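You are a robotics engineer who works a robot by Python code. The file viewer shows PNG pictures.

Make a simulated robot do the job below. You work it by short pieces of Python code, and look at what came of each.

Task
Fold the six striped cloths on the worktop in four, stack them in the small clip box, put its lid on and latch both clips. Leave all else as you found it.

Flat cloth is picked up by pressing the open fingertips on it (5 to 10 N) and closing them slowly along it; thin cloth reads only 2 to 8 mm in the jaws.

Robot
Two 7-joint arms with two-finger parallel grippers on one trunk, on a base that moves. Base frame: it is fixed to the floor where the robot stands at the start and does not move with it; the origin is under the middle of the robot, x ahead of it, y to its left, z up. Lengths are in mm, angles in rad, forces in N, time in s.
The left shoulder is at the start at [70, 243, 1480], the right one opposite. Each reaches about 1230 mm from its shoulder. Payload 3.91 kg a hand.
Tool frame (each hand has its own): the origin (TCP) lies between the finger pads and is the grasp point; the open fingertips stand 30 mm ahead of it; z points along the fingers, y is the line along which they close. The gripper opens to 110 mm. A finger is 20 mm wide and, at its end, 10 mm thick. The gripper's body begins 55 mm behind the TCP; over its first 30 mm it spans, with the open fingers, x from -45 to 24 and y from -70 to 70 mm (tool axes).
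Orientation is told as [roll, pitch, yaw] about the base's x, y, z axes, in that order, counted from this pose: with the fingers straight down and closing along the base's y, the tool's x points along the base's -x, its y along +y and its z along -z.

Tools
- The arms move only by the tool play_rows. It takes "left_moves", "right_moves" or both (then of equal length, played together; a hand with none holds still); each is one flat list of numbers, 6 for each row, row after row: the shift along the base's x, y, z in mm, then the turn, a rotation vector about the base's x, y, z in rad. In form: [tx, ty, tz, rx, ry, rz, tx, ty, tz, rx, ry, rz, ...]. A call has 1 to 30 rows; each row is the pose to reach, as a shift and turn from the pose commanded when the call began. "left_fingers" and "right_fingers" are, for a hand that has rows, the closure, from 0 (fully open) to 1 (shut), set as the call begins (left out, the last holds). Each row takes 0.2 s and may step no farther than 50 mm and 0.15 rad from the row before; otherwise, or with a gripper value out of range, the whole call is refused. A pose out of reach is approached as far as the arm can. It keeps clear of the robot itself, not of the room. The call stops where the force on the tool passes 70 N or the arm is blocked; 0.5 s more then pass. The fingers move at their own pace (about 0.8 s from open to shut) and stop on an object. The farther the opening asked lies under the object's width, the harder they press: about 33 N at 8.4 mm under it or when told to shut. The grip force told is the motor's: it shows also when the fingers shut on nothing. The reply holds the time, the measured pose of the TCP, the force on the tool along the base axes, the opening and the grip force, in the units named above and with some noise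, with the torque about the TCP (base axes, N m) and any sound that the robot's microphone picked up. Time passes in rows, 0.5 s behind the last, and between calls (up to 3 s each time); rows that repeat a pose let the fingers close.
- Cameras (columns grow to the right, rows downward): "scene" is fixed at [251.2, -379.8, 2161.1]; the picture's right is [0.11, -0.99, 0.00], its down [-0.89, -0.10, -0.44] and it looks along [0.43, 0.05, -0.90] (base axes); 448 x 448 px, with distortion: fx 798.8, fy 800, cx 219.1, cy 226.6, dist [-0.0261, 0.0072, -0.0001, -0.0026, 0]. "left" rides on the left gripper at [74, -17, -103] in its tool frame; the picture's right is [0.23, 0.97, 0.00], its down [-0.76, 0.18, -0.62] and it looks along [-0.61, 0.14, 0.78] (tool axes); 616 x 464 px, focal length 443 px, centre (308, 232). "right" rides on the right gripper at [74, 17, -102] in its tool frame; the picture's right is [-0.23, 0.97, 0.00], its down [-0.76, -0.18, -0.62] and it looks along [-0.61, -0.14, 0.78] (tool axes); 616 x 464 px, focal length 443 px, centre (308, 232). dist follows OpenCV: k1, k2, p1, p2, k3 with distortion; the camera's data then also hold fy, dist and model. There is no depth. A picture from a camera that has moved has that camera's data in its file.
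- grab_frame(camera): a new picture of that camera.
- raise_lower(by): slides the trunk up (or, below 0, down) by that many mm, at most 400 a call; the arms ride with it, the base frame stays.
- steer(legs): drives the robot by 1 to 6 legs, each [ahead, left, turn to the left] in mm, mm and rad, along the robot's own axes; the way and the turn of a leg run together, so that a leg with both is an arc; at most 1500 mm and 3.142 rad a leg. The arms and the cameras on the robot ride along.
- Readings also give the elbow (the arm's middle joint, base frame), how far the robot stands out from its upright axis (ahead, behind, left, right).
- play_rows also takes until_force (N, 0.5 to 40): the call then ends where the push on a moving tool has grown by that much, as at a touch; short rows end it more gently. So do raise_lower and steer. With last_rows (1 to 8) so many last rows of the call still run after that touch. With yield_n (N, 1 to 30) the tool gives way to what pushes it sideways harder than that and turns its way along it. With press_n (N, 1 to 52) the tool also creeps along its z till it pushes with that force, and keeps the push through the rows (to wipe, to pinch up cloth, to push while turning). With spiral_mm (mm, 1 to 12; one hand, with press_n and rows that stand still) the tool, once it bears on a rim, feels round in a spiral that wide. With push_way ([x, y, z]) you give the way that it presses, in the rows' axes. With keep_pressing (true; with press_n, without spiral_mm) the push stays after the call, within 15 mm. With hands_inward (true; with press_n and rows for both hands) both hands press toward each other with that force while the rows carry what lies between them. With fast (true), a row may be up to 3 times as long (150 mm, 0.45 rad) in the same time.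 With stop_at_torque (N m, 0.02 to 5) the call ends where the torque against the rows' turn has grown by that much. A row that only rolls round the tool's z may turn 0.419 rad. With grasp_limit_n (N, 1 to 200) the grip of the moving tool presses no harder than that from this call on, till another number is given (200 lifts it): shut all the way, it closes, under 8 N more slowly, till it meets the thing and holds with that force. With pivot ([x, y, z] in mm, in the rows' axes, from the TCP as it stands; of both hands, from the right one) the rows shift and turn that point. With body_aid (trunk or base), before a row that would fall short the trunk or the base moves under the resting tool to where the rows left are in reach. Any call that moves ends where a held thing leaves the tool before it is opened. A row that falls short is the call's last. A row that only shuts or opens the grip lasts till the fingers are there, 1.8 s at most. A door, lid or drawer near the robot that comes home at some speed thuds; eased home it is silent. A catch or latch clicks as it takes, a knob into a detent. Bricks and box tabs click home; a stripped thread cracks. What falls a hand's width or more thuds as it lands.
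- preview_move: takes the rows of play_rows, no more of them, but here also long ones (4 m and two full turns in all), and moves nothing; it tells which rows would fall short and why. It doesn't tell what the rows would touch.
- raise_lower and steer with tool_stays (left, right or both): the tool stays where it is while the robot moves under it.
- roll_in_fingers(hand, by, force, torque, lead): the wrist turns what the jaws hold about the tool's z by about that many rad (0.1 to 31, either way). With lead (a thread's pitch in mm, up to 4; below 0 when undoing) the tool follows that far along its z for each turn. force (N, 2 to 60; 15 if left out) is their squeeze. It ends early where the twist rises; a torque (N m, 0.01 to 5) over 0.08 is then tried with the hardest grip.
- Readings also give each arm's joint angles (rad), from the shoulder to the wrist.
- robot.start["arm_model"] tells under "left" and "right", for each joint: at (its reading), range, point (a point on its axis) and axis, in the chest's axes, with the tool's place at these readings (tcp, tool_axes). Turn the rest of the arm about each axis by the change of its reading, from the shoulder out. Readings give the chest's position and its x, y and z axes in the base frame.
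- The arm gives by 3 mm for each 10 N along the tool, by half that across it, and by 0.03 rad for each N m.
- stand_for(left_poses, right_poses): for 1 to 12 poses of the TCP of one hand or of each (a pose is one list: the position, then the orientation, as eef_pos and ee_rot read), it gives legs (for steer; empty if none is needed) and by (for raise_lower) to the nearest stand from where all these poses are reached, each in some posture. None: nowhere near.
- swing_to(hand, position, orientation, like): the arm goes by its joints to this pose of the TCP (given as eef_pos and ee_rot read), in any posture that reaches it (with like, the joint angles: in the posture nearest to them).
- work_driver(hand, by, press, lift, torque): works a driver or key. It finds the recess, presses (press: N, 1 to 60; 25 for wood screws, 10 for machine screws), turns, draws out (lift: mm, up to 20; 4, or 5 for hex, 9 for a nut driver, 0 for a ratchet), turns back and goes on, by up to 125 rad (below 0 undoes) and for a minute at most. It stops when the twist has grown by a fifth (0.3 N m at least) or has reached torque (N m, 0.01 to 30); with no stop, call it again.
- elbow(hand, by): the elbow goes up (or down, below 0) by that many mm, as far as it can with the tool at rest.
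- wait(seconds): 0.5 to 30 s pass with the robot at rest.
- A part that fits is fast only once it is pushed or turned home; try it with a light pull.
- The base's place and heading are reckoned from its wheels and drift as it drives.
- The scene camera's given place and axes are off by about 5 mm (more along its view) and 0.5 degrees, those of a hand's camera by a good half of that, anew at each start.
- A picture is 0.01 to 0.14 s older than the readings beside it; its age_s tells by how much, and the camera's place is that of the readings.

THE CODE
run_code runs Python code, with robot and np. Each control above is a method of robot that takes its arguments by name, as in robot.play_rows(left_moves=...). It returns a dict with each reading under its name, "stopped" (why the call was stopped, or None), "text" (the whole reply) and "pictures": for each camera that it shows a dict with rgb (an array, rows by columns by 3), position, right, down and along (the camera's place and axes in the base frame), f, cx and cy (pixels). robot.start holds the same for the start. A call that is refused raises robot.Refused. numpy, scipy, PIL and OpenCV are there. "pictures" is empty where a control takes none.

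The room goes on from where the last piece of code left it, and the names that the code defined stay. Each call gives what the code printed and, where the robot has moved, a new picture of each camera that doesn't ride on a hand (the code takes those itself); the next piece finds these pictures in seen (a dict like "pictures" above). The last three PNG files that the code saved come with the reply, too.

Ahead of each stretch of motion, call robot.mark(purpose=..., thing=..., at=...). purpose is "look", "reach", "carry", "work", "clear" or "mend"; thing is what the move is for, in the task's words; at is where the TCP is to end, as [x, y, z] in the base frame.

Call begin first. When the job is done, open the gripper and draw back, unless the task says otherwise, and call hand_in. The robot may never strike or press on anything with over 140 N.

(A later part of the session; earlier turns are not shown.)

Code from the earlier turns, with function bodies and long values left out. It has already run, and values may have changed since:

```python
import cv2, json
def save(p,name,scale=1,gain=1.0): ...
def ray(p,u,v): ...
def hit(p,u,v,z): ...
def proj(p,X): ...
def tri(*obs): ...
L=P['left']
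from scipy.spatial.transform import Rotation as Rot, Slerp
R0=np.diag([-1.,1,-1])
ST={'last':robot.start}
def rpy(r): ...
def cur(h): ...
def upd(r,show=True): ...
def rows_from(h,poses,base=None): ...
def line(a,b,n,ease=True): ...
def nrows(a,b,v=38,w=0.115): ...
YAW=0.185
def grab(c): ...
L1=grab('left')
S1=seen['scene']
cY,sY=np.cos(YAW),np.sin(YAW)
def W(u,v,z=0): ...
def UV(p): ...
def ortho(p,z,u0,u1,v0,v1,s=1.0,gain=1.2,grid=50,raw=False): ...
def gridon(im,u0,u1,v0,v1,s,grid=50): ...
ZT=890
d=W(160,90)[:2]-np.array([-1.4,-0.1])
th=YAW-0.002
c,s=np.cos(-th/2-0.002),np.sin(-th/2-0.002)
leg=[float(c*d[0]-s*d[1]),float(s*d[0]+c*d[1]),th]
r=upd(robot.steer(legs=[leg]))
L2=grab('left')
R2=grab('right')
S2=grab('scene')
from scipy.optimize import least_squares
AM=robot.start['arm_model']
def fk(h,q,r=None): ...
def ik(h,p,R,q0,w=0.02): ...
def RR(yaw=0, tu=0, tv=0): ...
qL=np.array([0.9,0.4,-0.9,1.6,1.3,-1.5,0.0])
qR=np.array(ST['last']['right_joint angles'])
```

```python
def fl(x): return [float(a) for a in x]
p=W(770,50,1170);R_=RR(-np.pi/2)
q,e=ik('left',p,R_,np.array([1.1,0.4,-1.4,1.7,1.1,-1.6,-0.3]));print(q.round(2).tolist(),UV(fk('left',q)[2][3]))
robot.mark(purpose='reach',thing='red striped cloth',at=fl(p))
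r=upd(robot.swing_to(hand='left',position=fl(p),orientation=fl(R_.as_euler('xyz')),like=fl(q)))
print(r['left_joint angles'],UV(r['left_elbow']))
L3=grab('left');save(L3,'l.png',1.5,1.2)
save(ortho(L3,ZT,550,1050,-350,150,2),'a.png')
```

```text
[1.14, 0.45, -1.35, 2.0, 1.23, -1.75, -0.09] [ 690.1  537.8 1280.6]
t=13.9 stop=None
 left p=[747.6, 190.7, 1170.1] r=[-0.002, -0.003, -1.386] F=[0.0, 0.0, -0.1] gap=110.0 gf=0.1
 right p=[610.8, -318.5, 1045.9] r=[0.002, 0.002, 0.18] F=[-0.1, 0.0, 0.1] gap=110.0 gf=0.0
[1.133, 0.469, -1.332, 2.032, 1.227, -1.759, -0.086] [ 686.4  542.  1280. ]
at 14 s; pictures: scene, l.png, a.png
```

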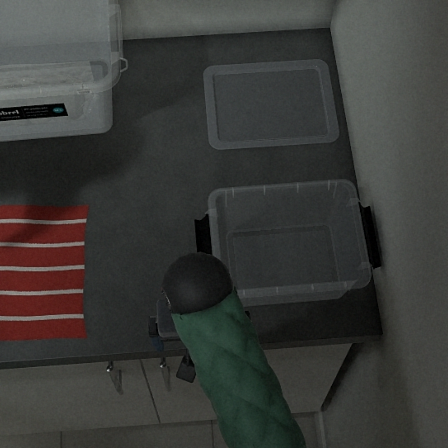

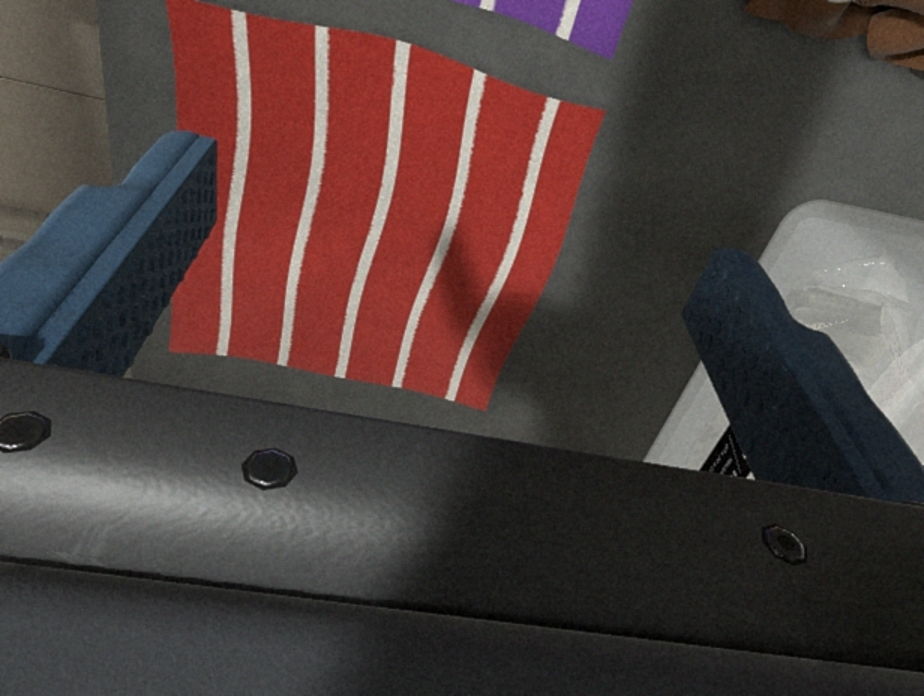

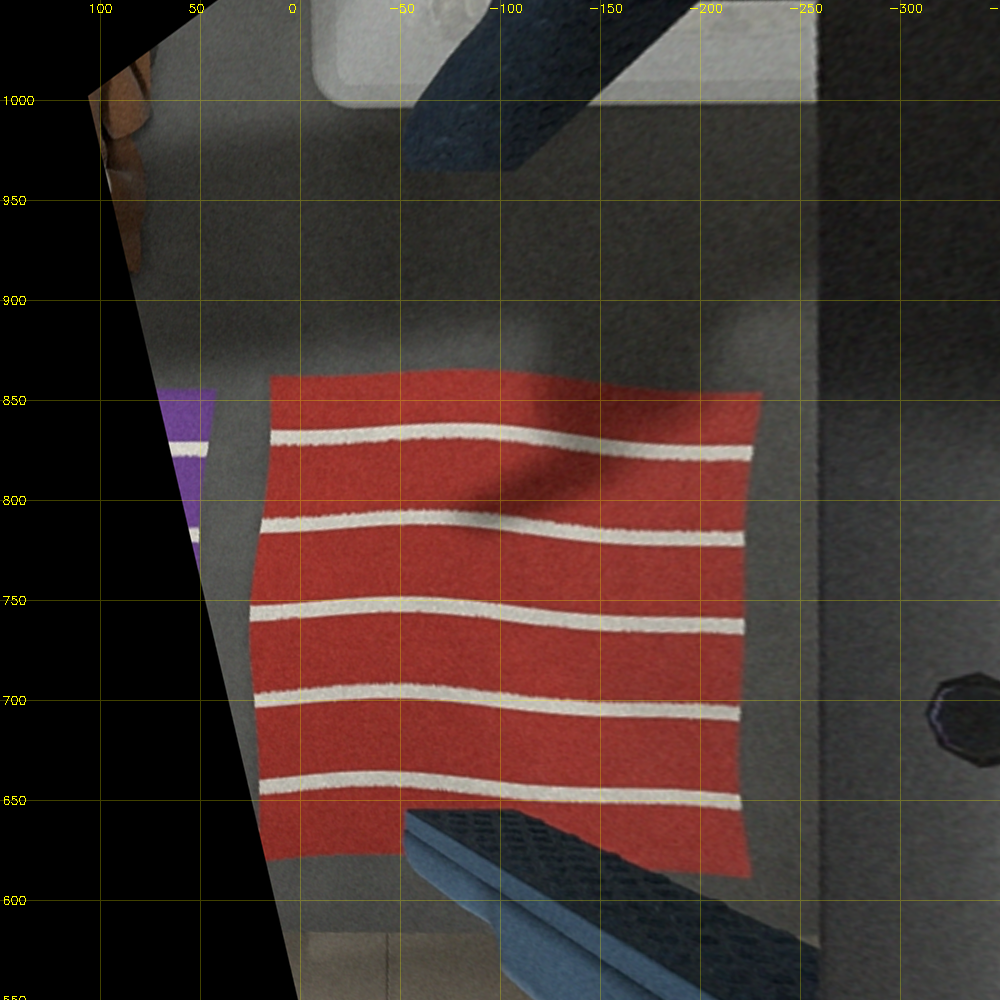

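```python
from math import comb
def curve(h,ctrl,R1,start=None):
    """Bezier from the present pose through room-frame control points to ctrl[-1]; returns f(s), length, angle"""
    p0,r0=start if start is not None else cur(h)
    Pn=np.array([p0]+[W(*c) for c in ctrl]);k=len(Pn)-1
    ts=np.linspace(0,1,201)
    B=sum(np.outer(comb(k,i)*ts**i*(1-ts)**(k-i),Pn[i]) for i in range(k+1))
    d=np.r_[0,np.cumsum(np.linalg.norm(np.diff(B,axis=0),axis=1))]
    rv=np.zeros(3) if R1 is None else (R1*r0.inv()).as_rotvec()
    Ln=max(d[-1],1e-6)
    def f(s): return np.array([np.interp(s*Ln,d,B[:,j]) for j in range(3)]),Rot.from_rotvec(rv*s)*r0
    return f,Ln,np.linalg.norm(rv)
def ez(t): return 0.5*t+0.5*(3*t*t-2*t**3)
def gapc(g): return float(np.clip(1-g/110,0,1))
def plan(left=None,right=None,v=38,w=0.115,n=None):
    C={h:curve(h,*a) for h,a in(('left',left),('right',right)) if a is not None}
    n=n or int(max(2,max(max(np.ceil(c[1]/v),np.ceil(c[2]/w)) for c in C.values())))
    return {h:[c[0](ez(i/n)) for i in range(1,n+1)] for h,c in C.items()}
def play(PS,gl=None,gr=None,preview=False,show=True,**kw):
    a={h+'_moves':rows_from(h,ps) for h,ps in PS.items()}
    if preview:
        t=robot.preview_move(**a)['text'];print(t);return t
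    if gl is not None:a['left_fingers']=gapc(gl)
    if gr is not None:a['right_fingers']=gapc(gr)
    r=upd(robot.play_rows(**a,**kw),False)
    if show: st(r)
    return r
def st(r=None):
    r=r or ST['last'];print('t=%.1f stop=%s'%(r['clock'],r['stopped']))
    for h in('left','right'):
        e=(Rot.from_euler('z',-YAW)*rpy(r[h+'_ee_rot'])).as_euler('xyz')
        print(' ',h,'uvz',UV(r[h+'_eef_pos']),'rot',e.round(3).tolist(),'F',UV(r[h+'_wrist_force']),'gap',r[h+'_finger_gap'],'gf',r[h+'_gripper_force'],'elb',UV(r[h+'_elbow']).round(0))
    for k in r:
        if 'sound' in k or 'heard' in k or 'micro' in k: print(k,r[k])
def mark(purpose,thing,uvz): robot.mark(purpose=purpose,thing=thing,at=fl(W(*uvz)))
HP=np.pi/2
PS=plan(left=([(837,-3,1050),(837,-3,950)],RR(-HP)),right=([(600,-260,1070),(829,-221,1060),(829,-221,950)],RR(HP)))
if 'every row' in play(PS,preview=True):
    mark('reach','red striped cloth, far corners',(837,-3,950))
    r=play(PS,gl=32,gr=32)
    L4=grab('left');R4=grab('right')
    save(np.hstack([L4['rgb'],R4['rgb']]),'l.png',1.3,1.2)
    print(tri((L3,603/1.5,111/1.5),(L1,0,0)))
```

```text
every row is in reach
t=17.7 stop=None
  left uvz [837.2  -3.1 950. ] rot [0.002, 0.0, -1.573] F [0. 0. 0.] gap 31.6 gf 0.0 elb [ 667.  472. 1195.]
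  right uvz [ 828.7 -219.7  951.6] rot [0.004, 0.0, 1.571] F [-0.1  0.   0.1] gap 31.8 gf 0.1 elb [ 422. -522. 1136.]
(array([ 523.9,  371.7, 1701.8]), [50.6, 50.6])
at 18 s; pictures: scene, l.png
```

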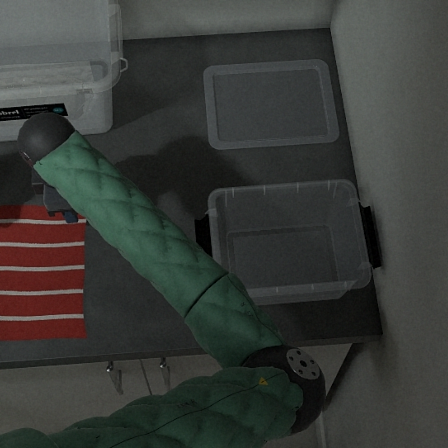

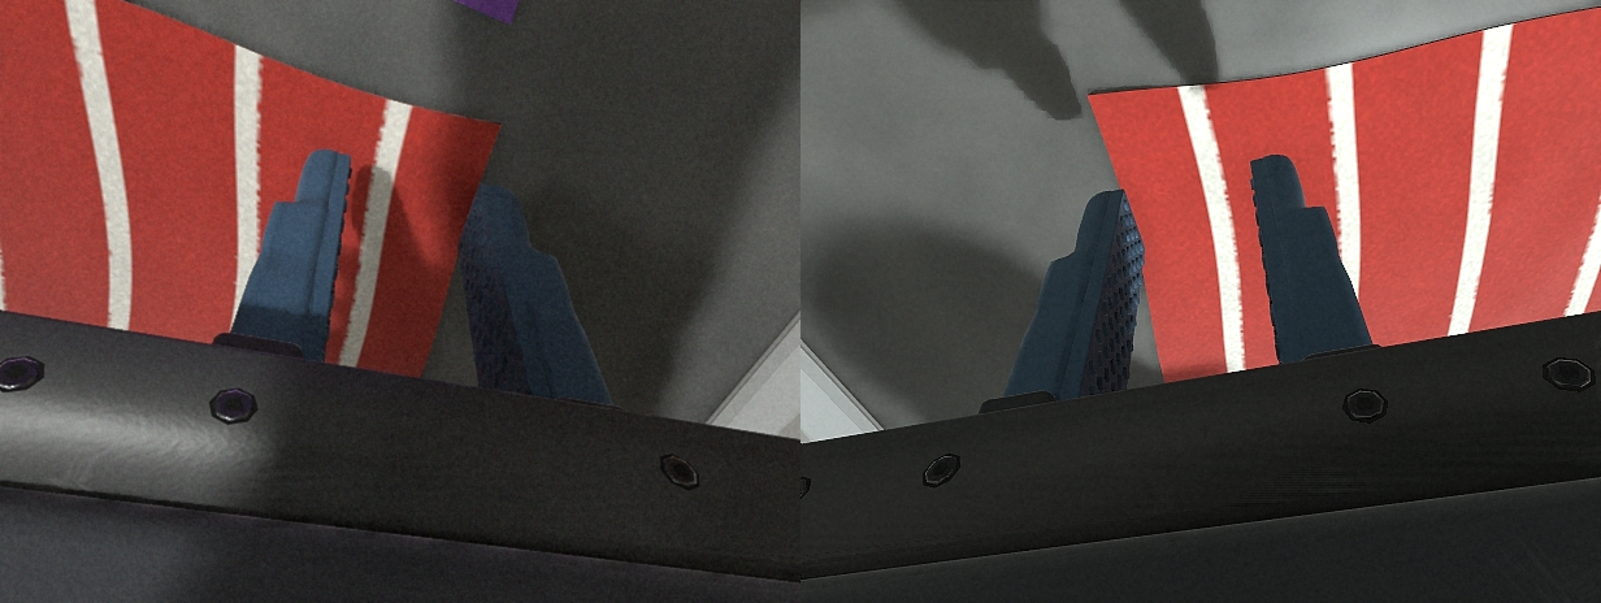

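```python
X,e=tri((L3,603/1.5,111/1.5),(L4,499/1.3,124/1.3));print(UV(X),e)
X,e=tri((L3,611/1.5,59/1.5),(L4,514/1.3,24/1.3));print(UV(X),e)
X,e=tri((L3,487/1.5,410/1.5),(R4,1088/1.3-616,95/1.3));print(UV(X),e)
X,e=tri((S1,89,205),(R4,1088/1.3-616,95/1.3));print(UV(X),e)
for z in(880,885,890):print(z,UV(hit(L4,499/1.3,124/1.3,z)),UV(hit(R4,1088/1.3-616,95/1.3,z)))
```

```text
[871.6   4.2 855.6] [0.6, 0.6]
[866.2  34.6 852.5] [0.9, 0.9]
[ 858.7 -241.3  877.9] [0.2, 0.2]
[ 861.5 -236.9  872.8] [3.1, 3.1]
880 [865.8  12.3 880. ] [ 857.9 -241.9  880. ]
885 [864.5  14.  885. ] [ 856.6 -243.4  885. ]
890 [863.2  15.7 890. ] [ 855.3 -244.8  890. ]
at 18 s; pictures: none, as the robot has not moved
```

```python
mark('reach','red striped cloth, far corners',(838,-4,910))
PS=plan(left=([(838,-4,920),(838,-4,895)],RR(-HP)),right=([(831,-224,920),(831,-224,895)],RR(HP)),n=11)
r=play(PS,until_force=3)
print(r['text'][:300])
def still(hs,n): return {h:[cur(h)]*n for h in hs}
r=play(still(('left','right'),3),press_n=7)
print(r['text'])
L5=grab('left');R5=grab('right')
save(np.hstack([L5['rgb'],R5['rgb']]),'l.png',1.3,1.2)
```

```text
t=20.3 stop=stopped in row 9 (left hand): the force on the tool changed by as much as was asked; the commanded pose now lies on the row's line, as far along as the tool got
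  left uvz [838.7  -3.7 911.7] rot [0.0, 0.0, -1.573] F [-0.5 -0.   1.4] gap 31.6 gf 0.0 elb [ 661.  465. 1183.]
  right uvz [ 830.9 -223.7  912. ] rot [-0.002, 0.0, 1.571] F [-0.5  0.2  1.9] gap 31.8 gf 0.0 elb [ 416. -515. 1127.]
clock: 20.3
left_eef_pos: [825.1, 150.6, 911.7]
left_ee_rot: [0.0, 0.0, -1.388]
left_wrist_force: [-0.5, -0.1, 1.4]
left_ft_torque: [0.03, 0.0, 0.0]
left_finger_gap: 31.6
left_gripper_force: 0.0
left_joint angles: [0.956, 0.321, -1.496, 1.593, 0.976, -1.457, -0.283]
left_elbow: [564.0, 579.0, 1183.0
t=21.1 stop=None
  left uvz [837.8  -3.5 911.4] rot [0.002, -0.002, -1.573] F [-0.1  0.   8.1] gap 31.6 gf 0.1 elb [ 661.  464. 1183.]
  right uvz [ 830.4 -223.6  911.7] rot [-0.003, 0.0, 1.571] F [-0.2 -0.7  6.6] gap 31.8 gf 0.1 elb [ 416. -514. 1127.]
clock: 21.1
left_eef_pos: [824.1, 150.7, 911.4]
left_ee_rot: [0.002, -0.002, -1.388]
left_wrist_force: [-0.1, 0.0, 8.1]
left_mean force: [-0.11, -0.13, 4.98]
left_ft_torque: [-0.01, 0.05, 0.01]
left_finger_gap: 31.6
left_gripper_force: 0.1
left_joint angles: [0.955, 0.319, -1.496, 1.59, 0.976, -1.454, -0.286]
left_elbow: [564.0, 578.0, 1183.0]
right_eef_pos: [857.4, -67.0, 911.7]
right_ee_rot: [-0.003, 0.0, 1.756]
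right_wrist_force: [-0.1, -0.7, 6.6]
right_mean force: [0.08, -0.3, 4.27]
right_ft_torque: [-0.05, 0.06, 0.01]
right_finger_gap: 31.8
right_gripper_force: 0.1
right_joint angles: [0.424, 0.777, -0.756, 1.798, 0.834, -1.576, -0.887]
right_elbow: [504.0, -429.0, 1127.0]
left joints allow a turn about the tool's z of: [2.793, -4.014]
right joints allow a turn about the tool's z of: [4.538, -2.269]
trunk travel left (down, up): [-929.0, 11.0]
robot x, y, heading: [140.6, 113.7, 0.183]
stands out: [740.0, 270.0, 450.0, 710.0]
chest position: [151.2, 116.0, 1483.2]
chest axes: [[0.9837, 0.1794, -0.0075], [-0.1794, 0.9838, 0.0022], [0.0078, -0.0009, 1.0]]
at 21 s; pictures: scene, l.png
```

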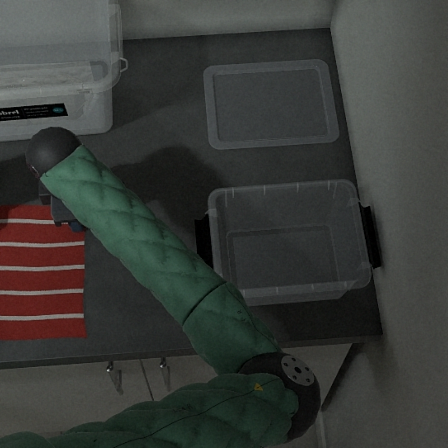

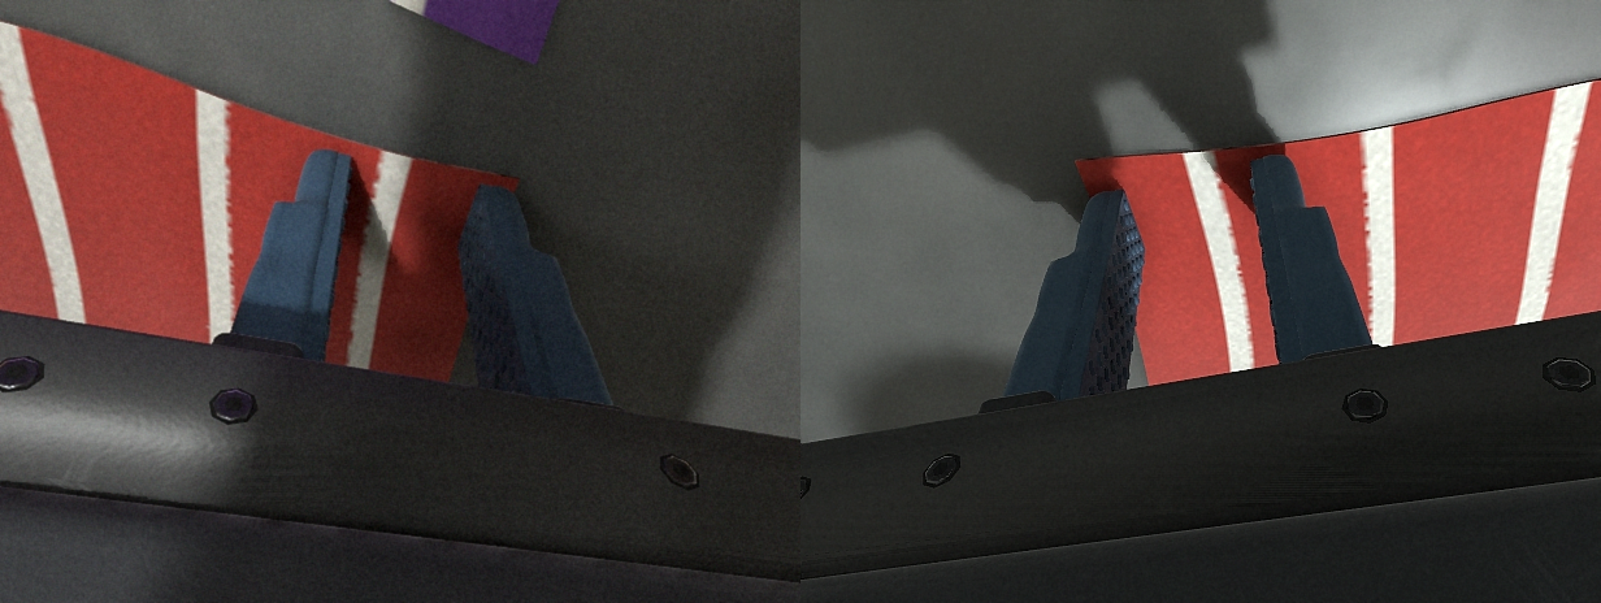

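```python
ZT=881
mark('work','red striped cloth, pinch the far corners',(838,-4,911))
r=play(still(('left','right'),5),gl=0,gr=0,press_n=7,grasp_limit_n=25)
def pics(name='l.png',sc=1.3,g=1.2):
    a=grab('left');b=grab('right');save(np.hstack([a['rgb'],b['rgb']]),name,sc,g);return a,b
L6,R6=pics()
```

```text
t=23.3 stop=None
  left uvz [838.4  -3.5 911.4] rot [-0.002, 0.0, -1.573] F [-0.9  0.1  8.5] gap 2.2 gf 30.9 elb [ 661.  464. 1183.]
  right uvz [ 830.6 -223.3  911.7] rot [-0.002, -0.004, 1.571] F [1.4 0.4 6.5] gap 2.4 gf 26.5 elb [ 416. -514. 1127.]
at 23 s; pictures: scene, l.png
```

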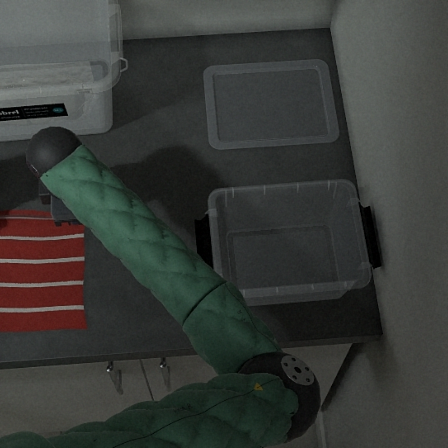

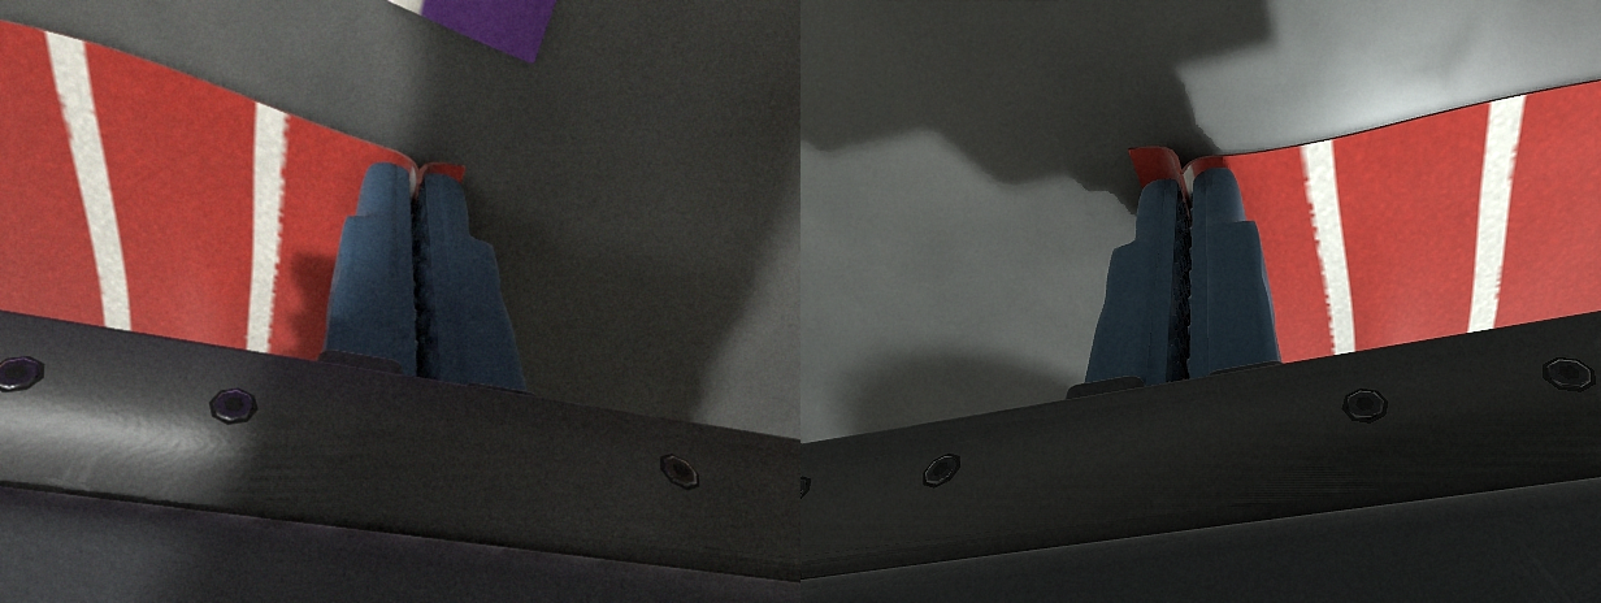

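```python
S2=seen['scene']
print(UV(hit(S1,86.5,337.5,ZT)),UV(hit(S2,86,328.5,ZT)),UV(hit(L3,752/1.5*0+167/1.5,1/1.5,ZT)),UV(hit(L3,170/1.5,351/1.5,ZT)))
def tip(h):
    p,R_=cur(h);return UV(p+R_.apply([0,0,-30]))
def tcp_of(F,R_): return W(*F)-R_.apply([0,0,-30])
def arc(h,F1,R1,H,n,F0=None):
    F0=tip(h) if F0 is None else np.array(F0,float);F1=np.array(F1,float);r0=cur(h)[1];rv=(R1*r0.inv()).as_rotvec();out=[]
    for i in range(1,n+1):
        s=ez(i/n);ph=np.pi*s;k=(1-np.cos(ph))/2
        F=F0+(F1-F0)*k;F[2]+=H*np.sin(ph)
        R_=Rot.from_rotvec(rv*s)*r0
        out.append((tcp_of(F,R_),R_))
    return out
PS={'left':arc('left',(674,-2,898),RR(-HP,tu=-0.75),62,12),'right':arc('right',(665,-219,898),RR(HP,tu=-0.75),62,12)}
if 'every row' in play(PS,preview=True):
    mark('work','red striped cloth, first fold',UV(PS['left'][-1][0]))
    r=play(PS)
    L7,R7=pics()
    save(grab('scene')['rgb'][180:380,0:200],'s.png',4,1.6)
```

```text
[ 609.8 -230.2  881. ] [ 625.7 -229.4  881. ] [617.4  14.3 881. ] [ 609.  -233.3  881. ]
every row is in reach
t=26.2 stop=None
  left uvz [652.6  -1.9 917. ] rot [0.75, -0.002, -1.566] F [-0.2 -0.1 -0.1] gap 2.2 gf 31.1 elb [ 620.  484. 1139.]
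  right uvz [ 644.1 -219.7  917.4] rot [-0.747, 0.0, 1.569] F [ 0.4 -1.2  0.3] gap 2.4 gf 26.5 elb [ 206. -598. 1174.]
at 26 s; pictures: scene, l.png, s.png
```

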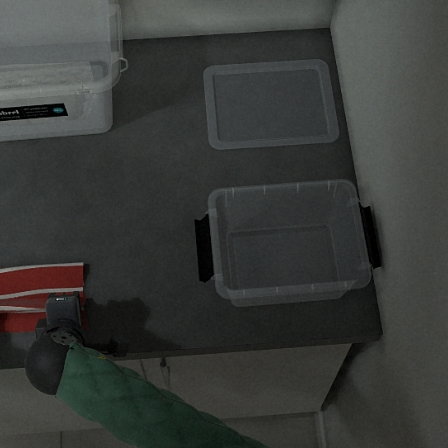

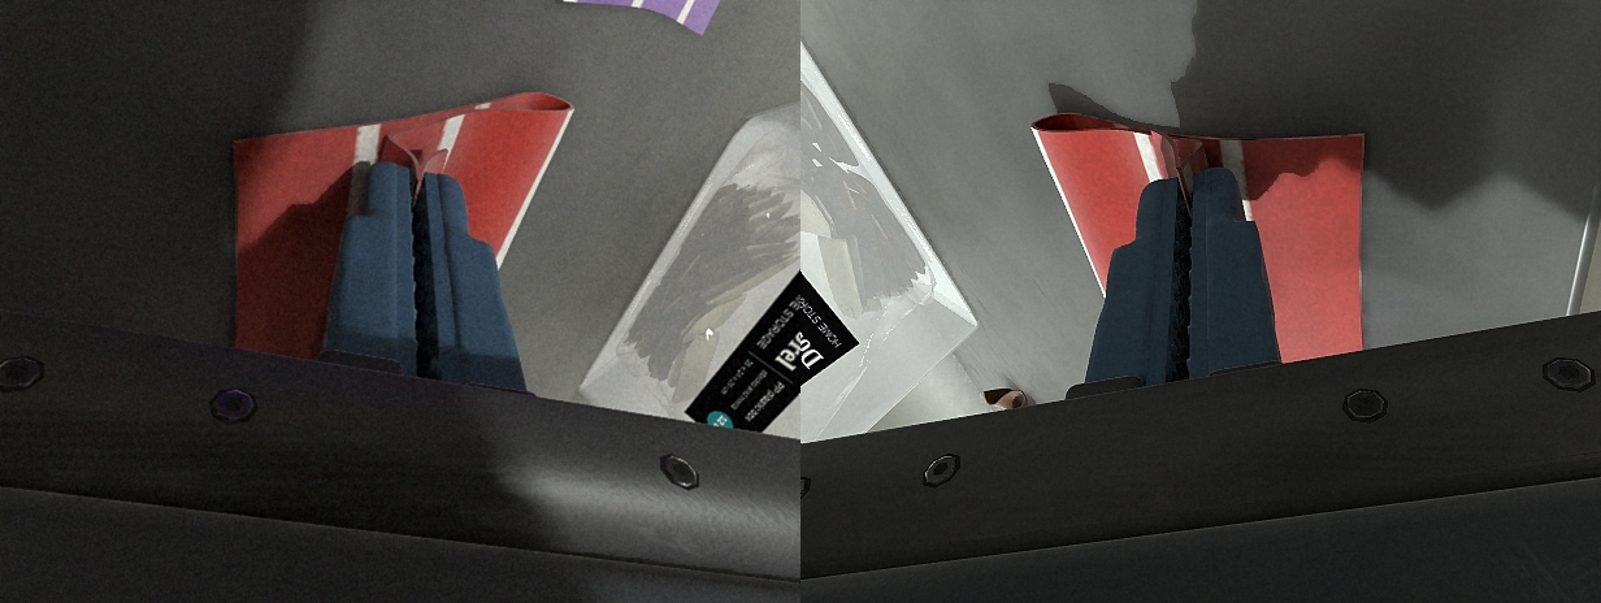

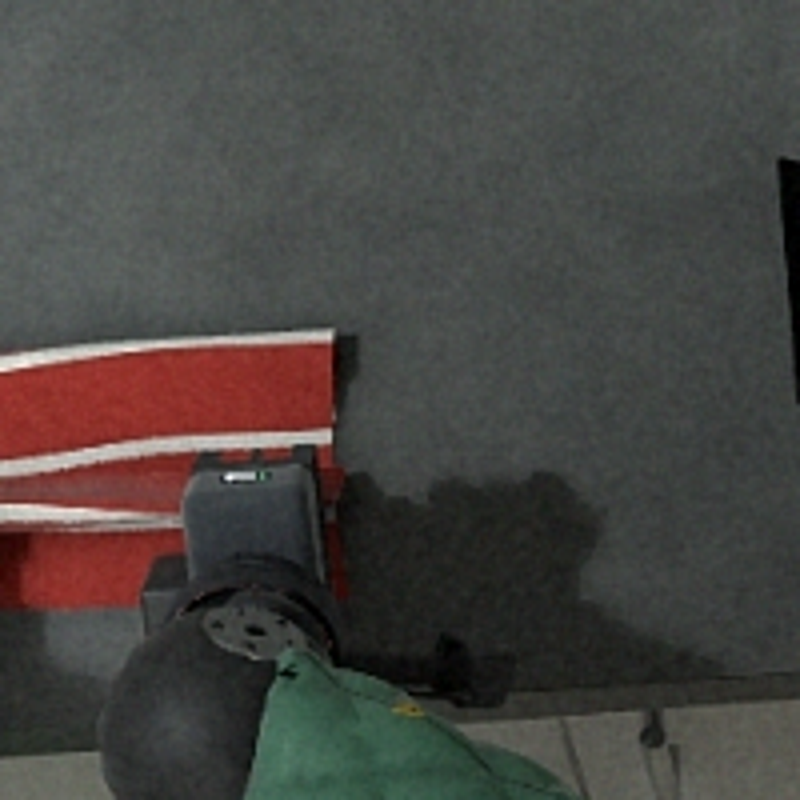

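```python
def hold(PS,k): return {h:[cur(h)]*k+ps for h,ps in PS.items()}
PS=hold(plan(left=([(600,-2,950),(640,20,1040)],RR(-HP,tu=-0.15)),right=([(590,-219,950),(640,-240,1040)],RR(HP,tu=-0.15)),n=7),2)
mark('clear','red striped cloth',(640,20,1040))
r=play(PS,gl=16,gr=16)
L8,R8=pics()
save(np.hstack([ortho(L8,ZT,560,860,-300,80,2),ortho(R8,ZT,560,860,-300,80,2,1.0)]),'a.png')
```

```text
t=29.4 stop=None
  left uvz [ 640.4   19.3 1040.4] rot [0.154, -0.0, -1.567] F [ 0.2  0.2 -0.1] gap 16.4 gf 0.2 elb [ 633.  519. 1174.]
  right uvz [ 640.5 -239.3 1039.4] rot [-0.157, 0.002, 1.569] F [ 0.2 -0.1  0. ] gap 16.4 gf 0.0 elb [ 296. -631. 1237.]
at 29 s; pictures: scene, l.png, a.png
```

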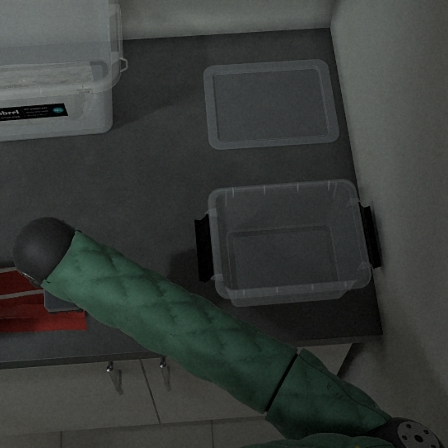

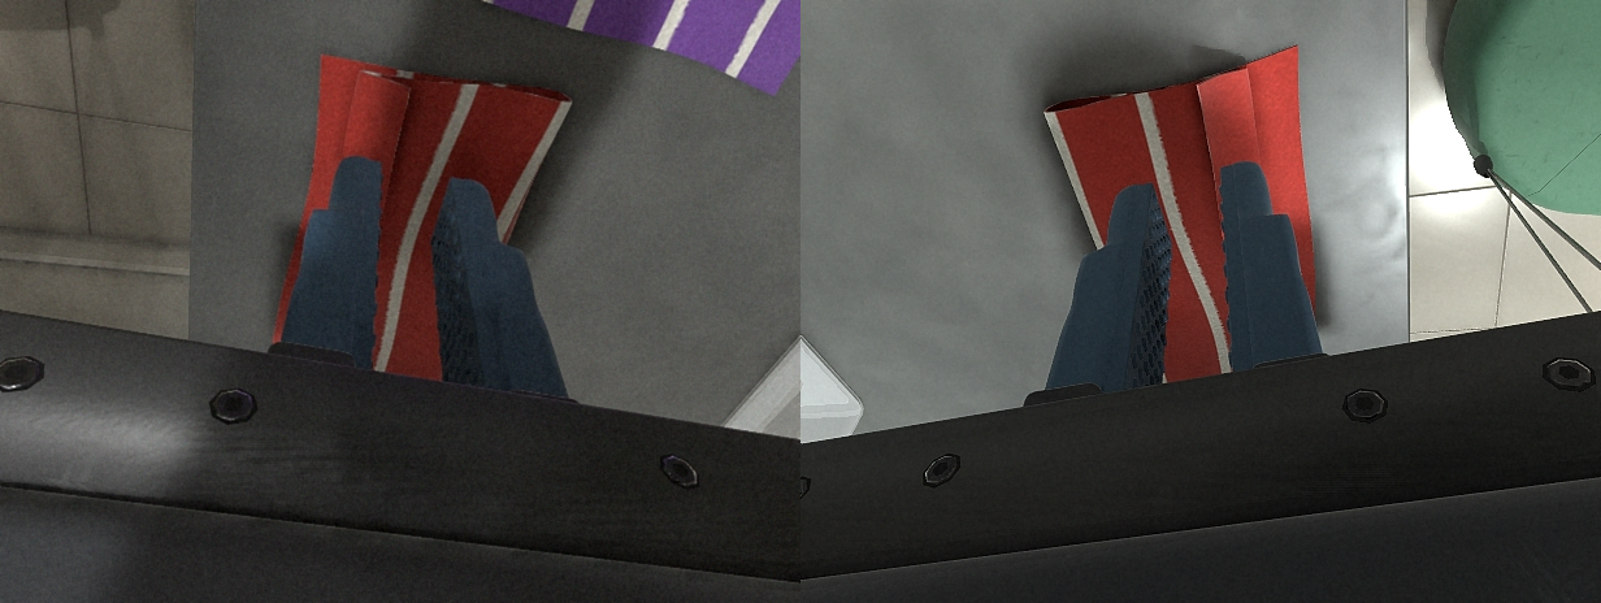

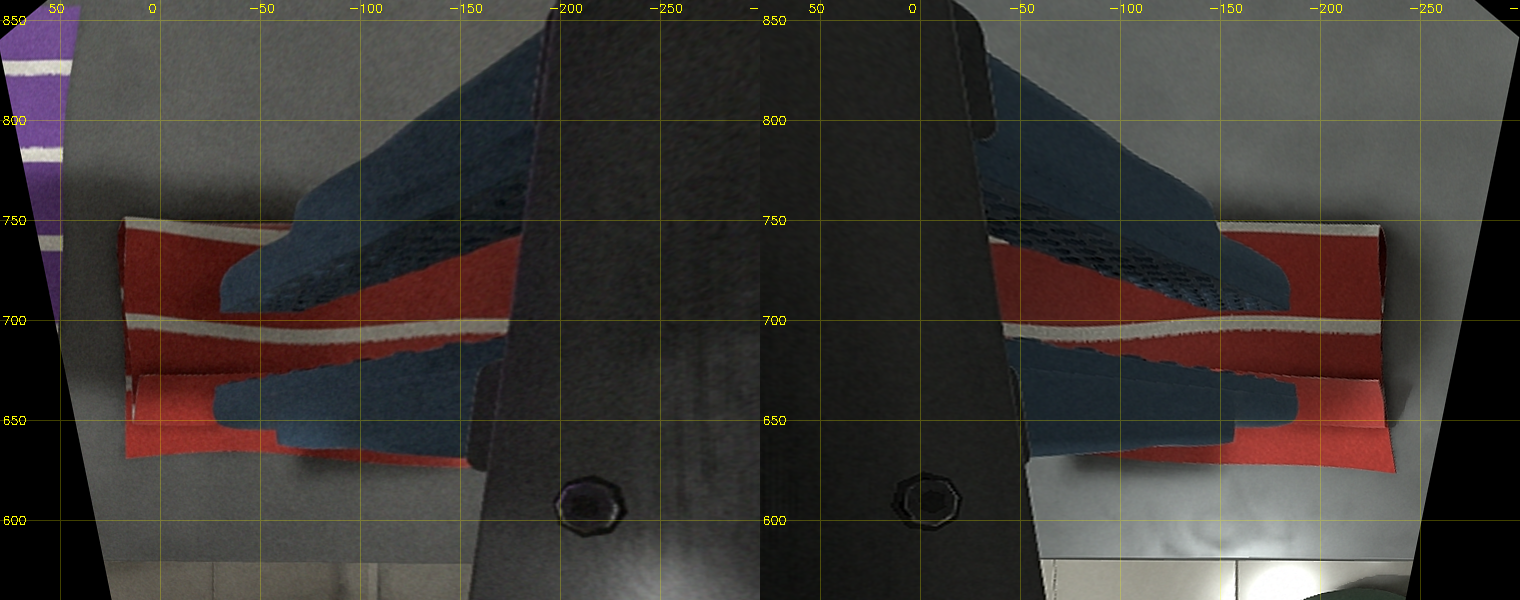

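```python
a=np.vstack([L8['rgb'][25:125,235:455],R8['rgb'][25:125,180:400]])
save(a,'a.png',6,1.4)
b=np.vstack([L7['rgb'][55:175,170:450],R7['rgb'][65:185,165:445]])
save(b,'b.png',5,1.4)
b=np.hstack([L6['rgb'][95:175,270:380],R6['rgb'][95:175,240:350]])
save(b,'c.png',7,1.8)
```

```text
at 29 s; pictures: a.png, b.png, c.png
```

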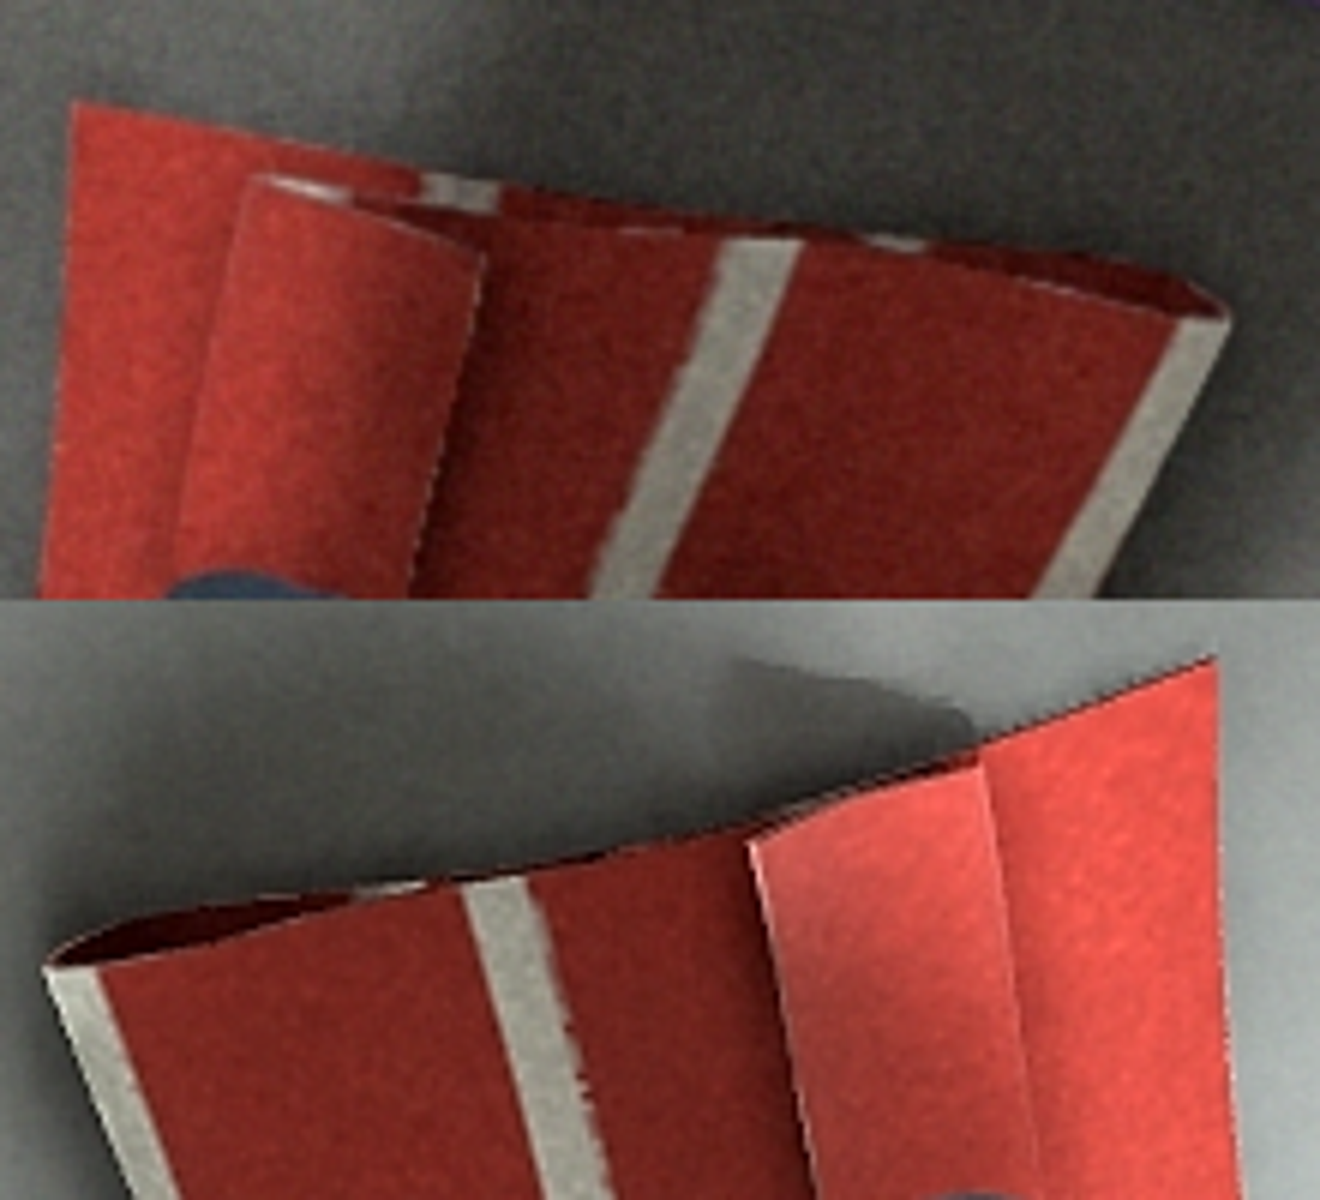

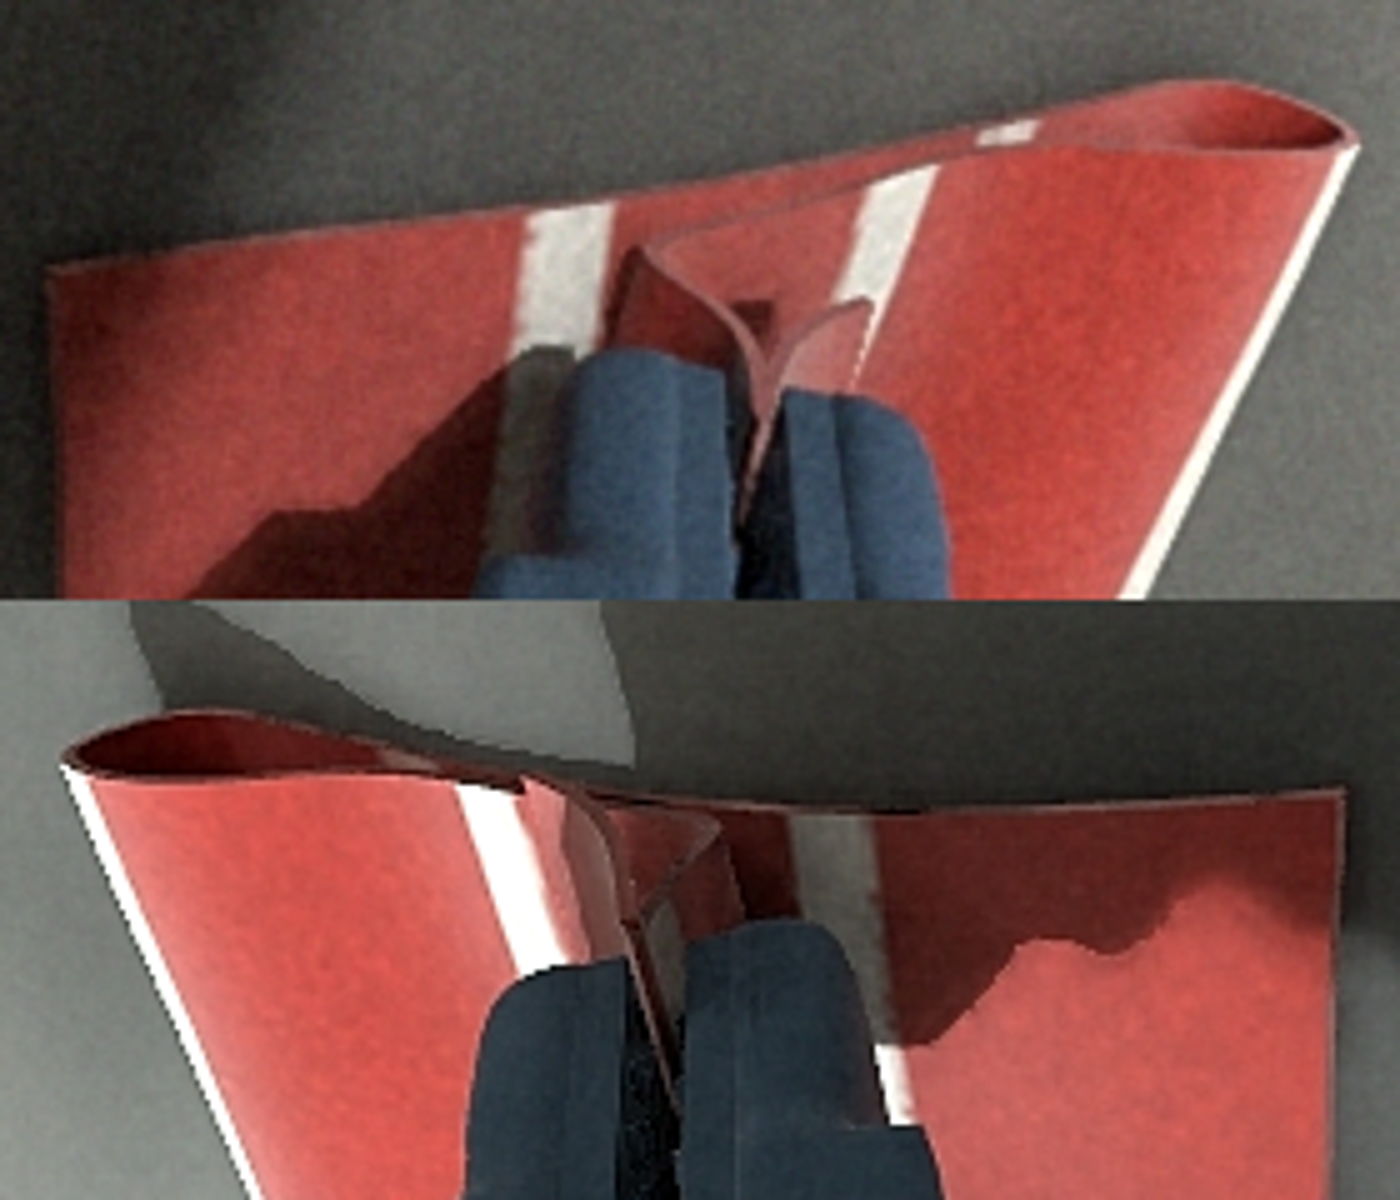

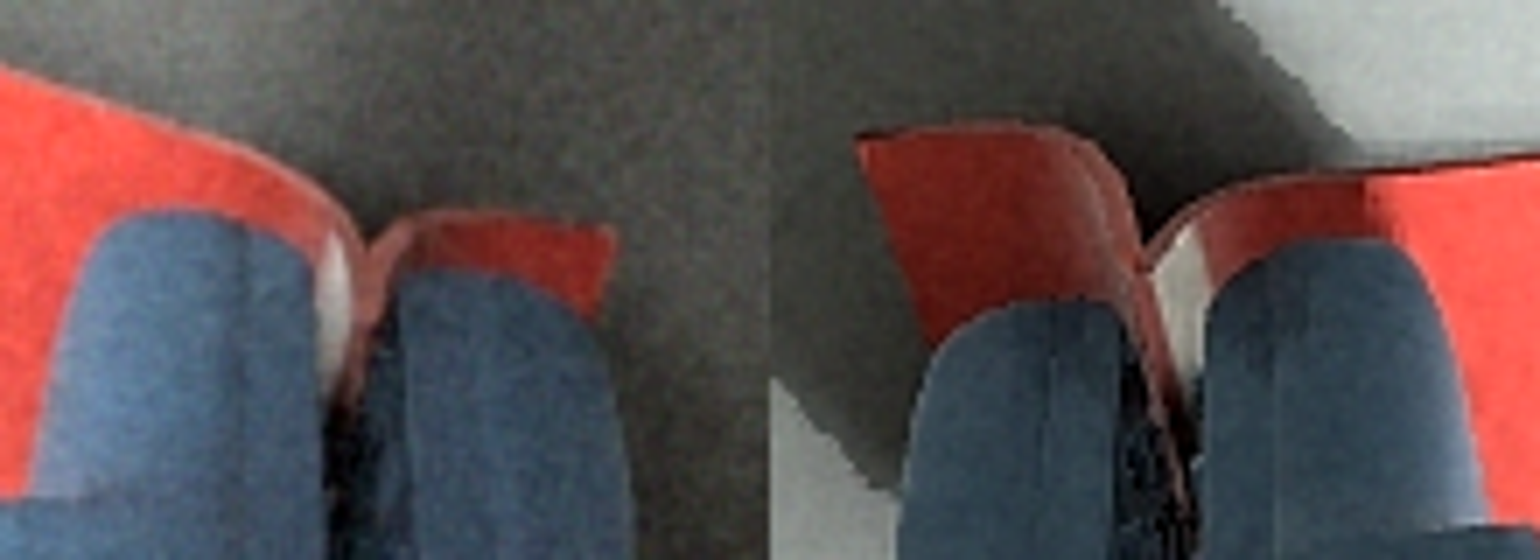

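```python
mark('reach','red striped cloth (room for the right elbow at the wall)',(640,-240,1040))
r=upd(robot.steer(legs=[[0,90,0]],tool_stays='both'),False);st()
L9,R9=pics()
save(np.hstack([ortho(L9,ZT,560,860,-300,80,2),ortho(R9,ZT,560,860,-300,80,2,1.0)]),'a.png')
```

```text
t=32.0 stop=None
  left uvz [ 641.3   17.7 1040.5] rot [0.154, -0.0, -1.567] F [ 0.1 -0.  -0.1] gap 16.4 gf 0.0 elb [ 654.  515. 1159.]
  right uvz [ 641.7 -241.3 1038.9] rot [-0.157, 0.0, 1.569] F [0.  0.1 0.1] gap 16.4 gf 0.1 elb [ 266. -587. 1346.]
at 32 s; pictures: scene, l.png, a.png
```

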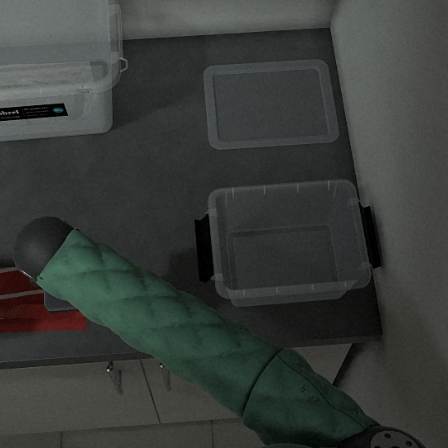

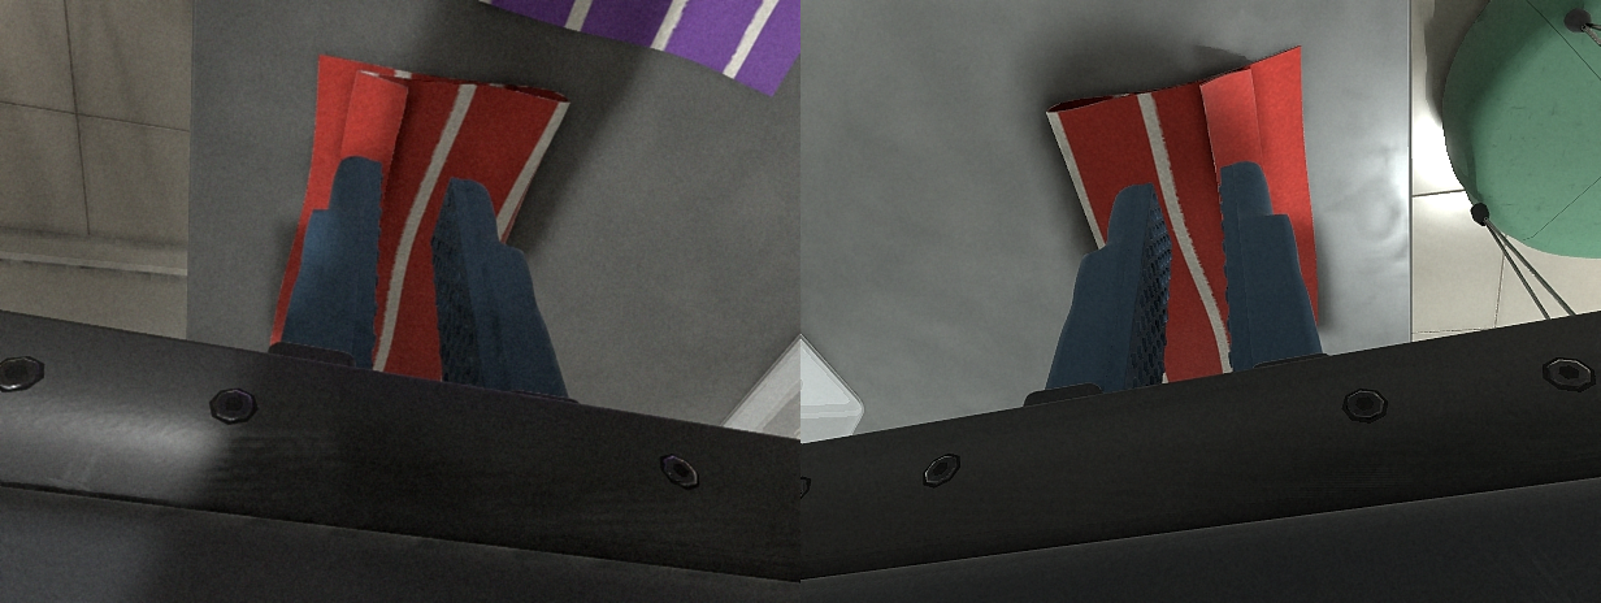

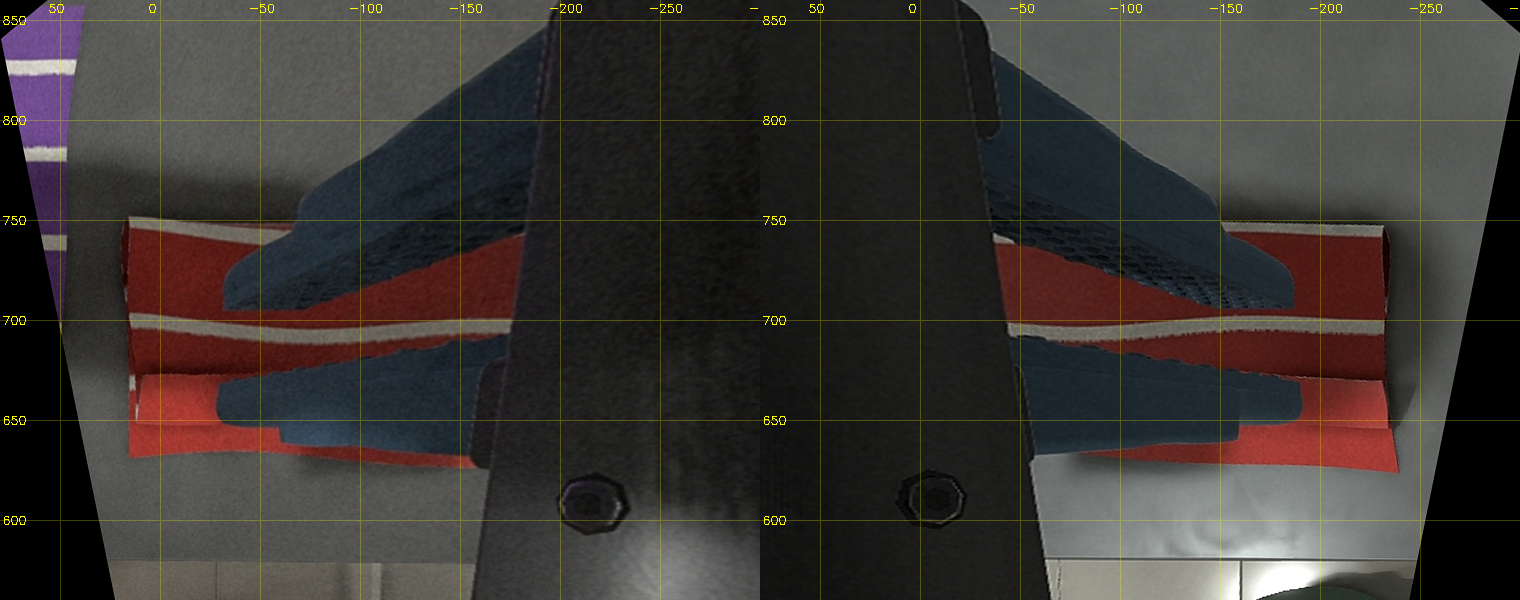

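```python
def T(F,R_): return tuple(UV(tcp_of(F,R_)))
def down(F,R_,h=45): 
    t=np.array(T(F,R_));return ([t+[0,0,h],t],R_)
RL=RR(-HP,tu=0.1);RRt=RR(HP,tu=0.1)
PS=plan(left=down((662,-6,887),RL),right=down((661,-216,887),RRt),n=6)
mark('mend','red striped cloth, turned-back hem',UV(PS['left'][-1][0]))
r=play(PS,gl=30,gr=30)
def zoom(a,b,name='l.png',sc=3.5,g=1.4):
    save(np.hstack([a['rgb'][50:230,200:430],b['rgb'][50:230,186:416]]),name,sc,g)
La,Ra=grab('left'),grab('right');zoom(La,Ra)
```

```text
t=33.8 stop=None
  left uvz [664.9  -5.4 916.9] rot [-0.103, -0.004, -1.569] F [ 0.1 -0.1  0.1] gap 30.4 gf 0.1 elb [ 620.  496. 1115.]
  right uvz [ 663.8 -215.   917.7] rot [0.101, 0.0, 1.569] F [-0.2  0.4  0.2] gap 30.4 gf 0.1 elb [ 302. -528. 1214.]
at 34 s; pictures: scene, l.png
```

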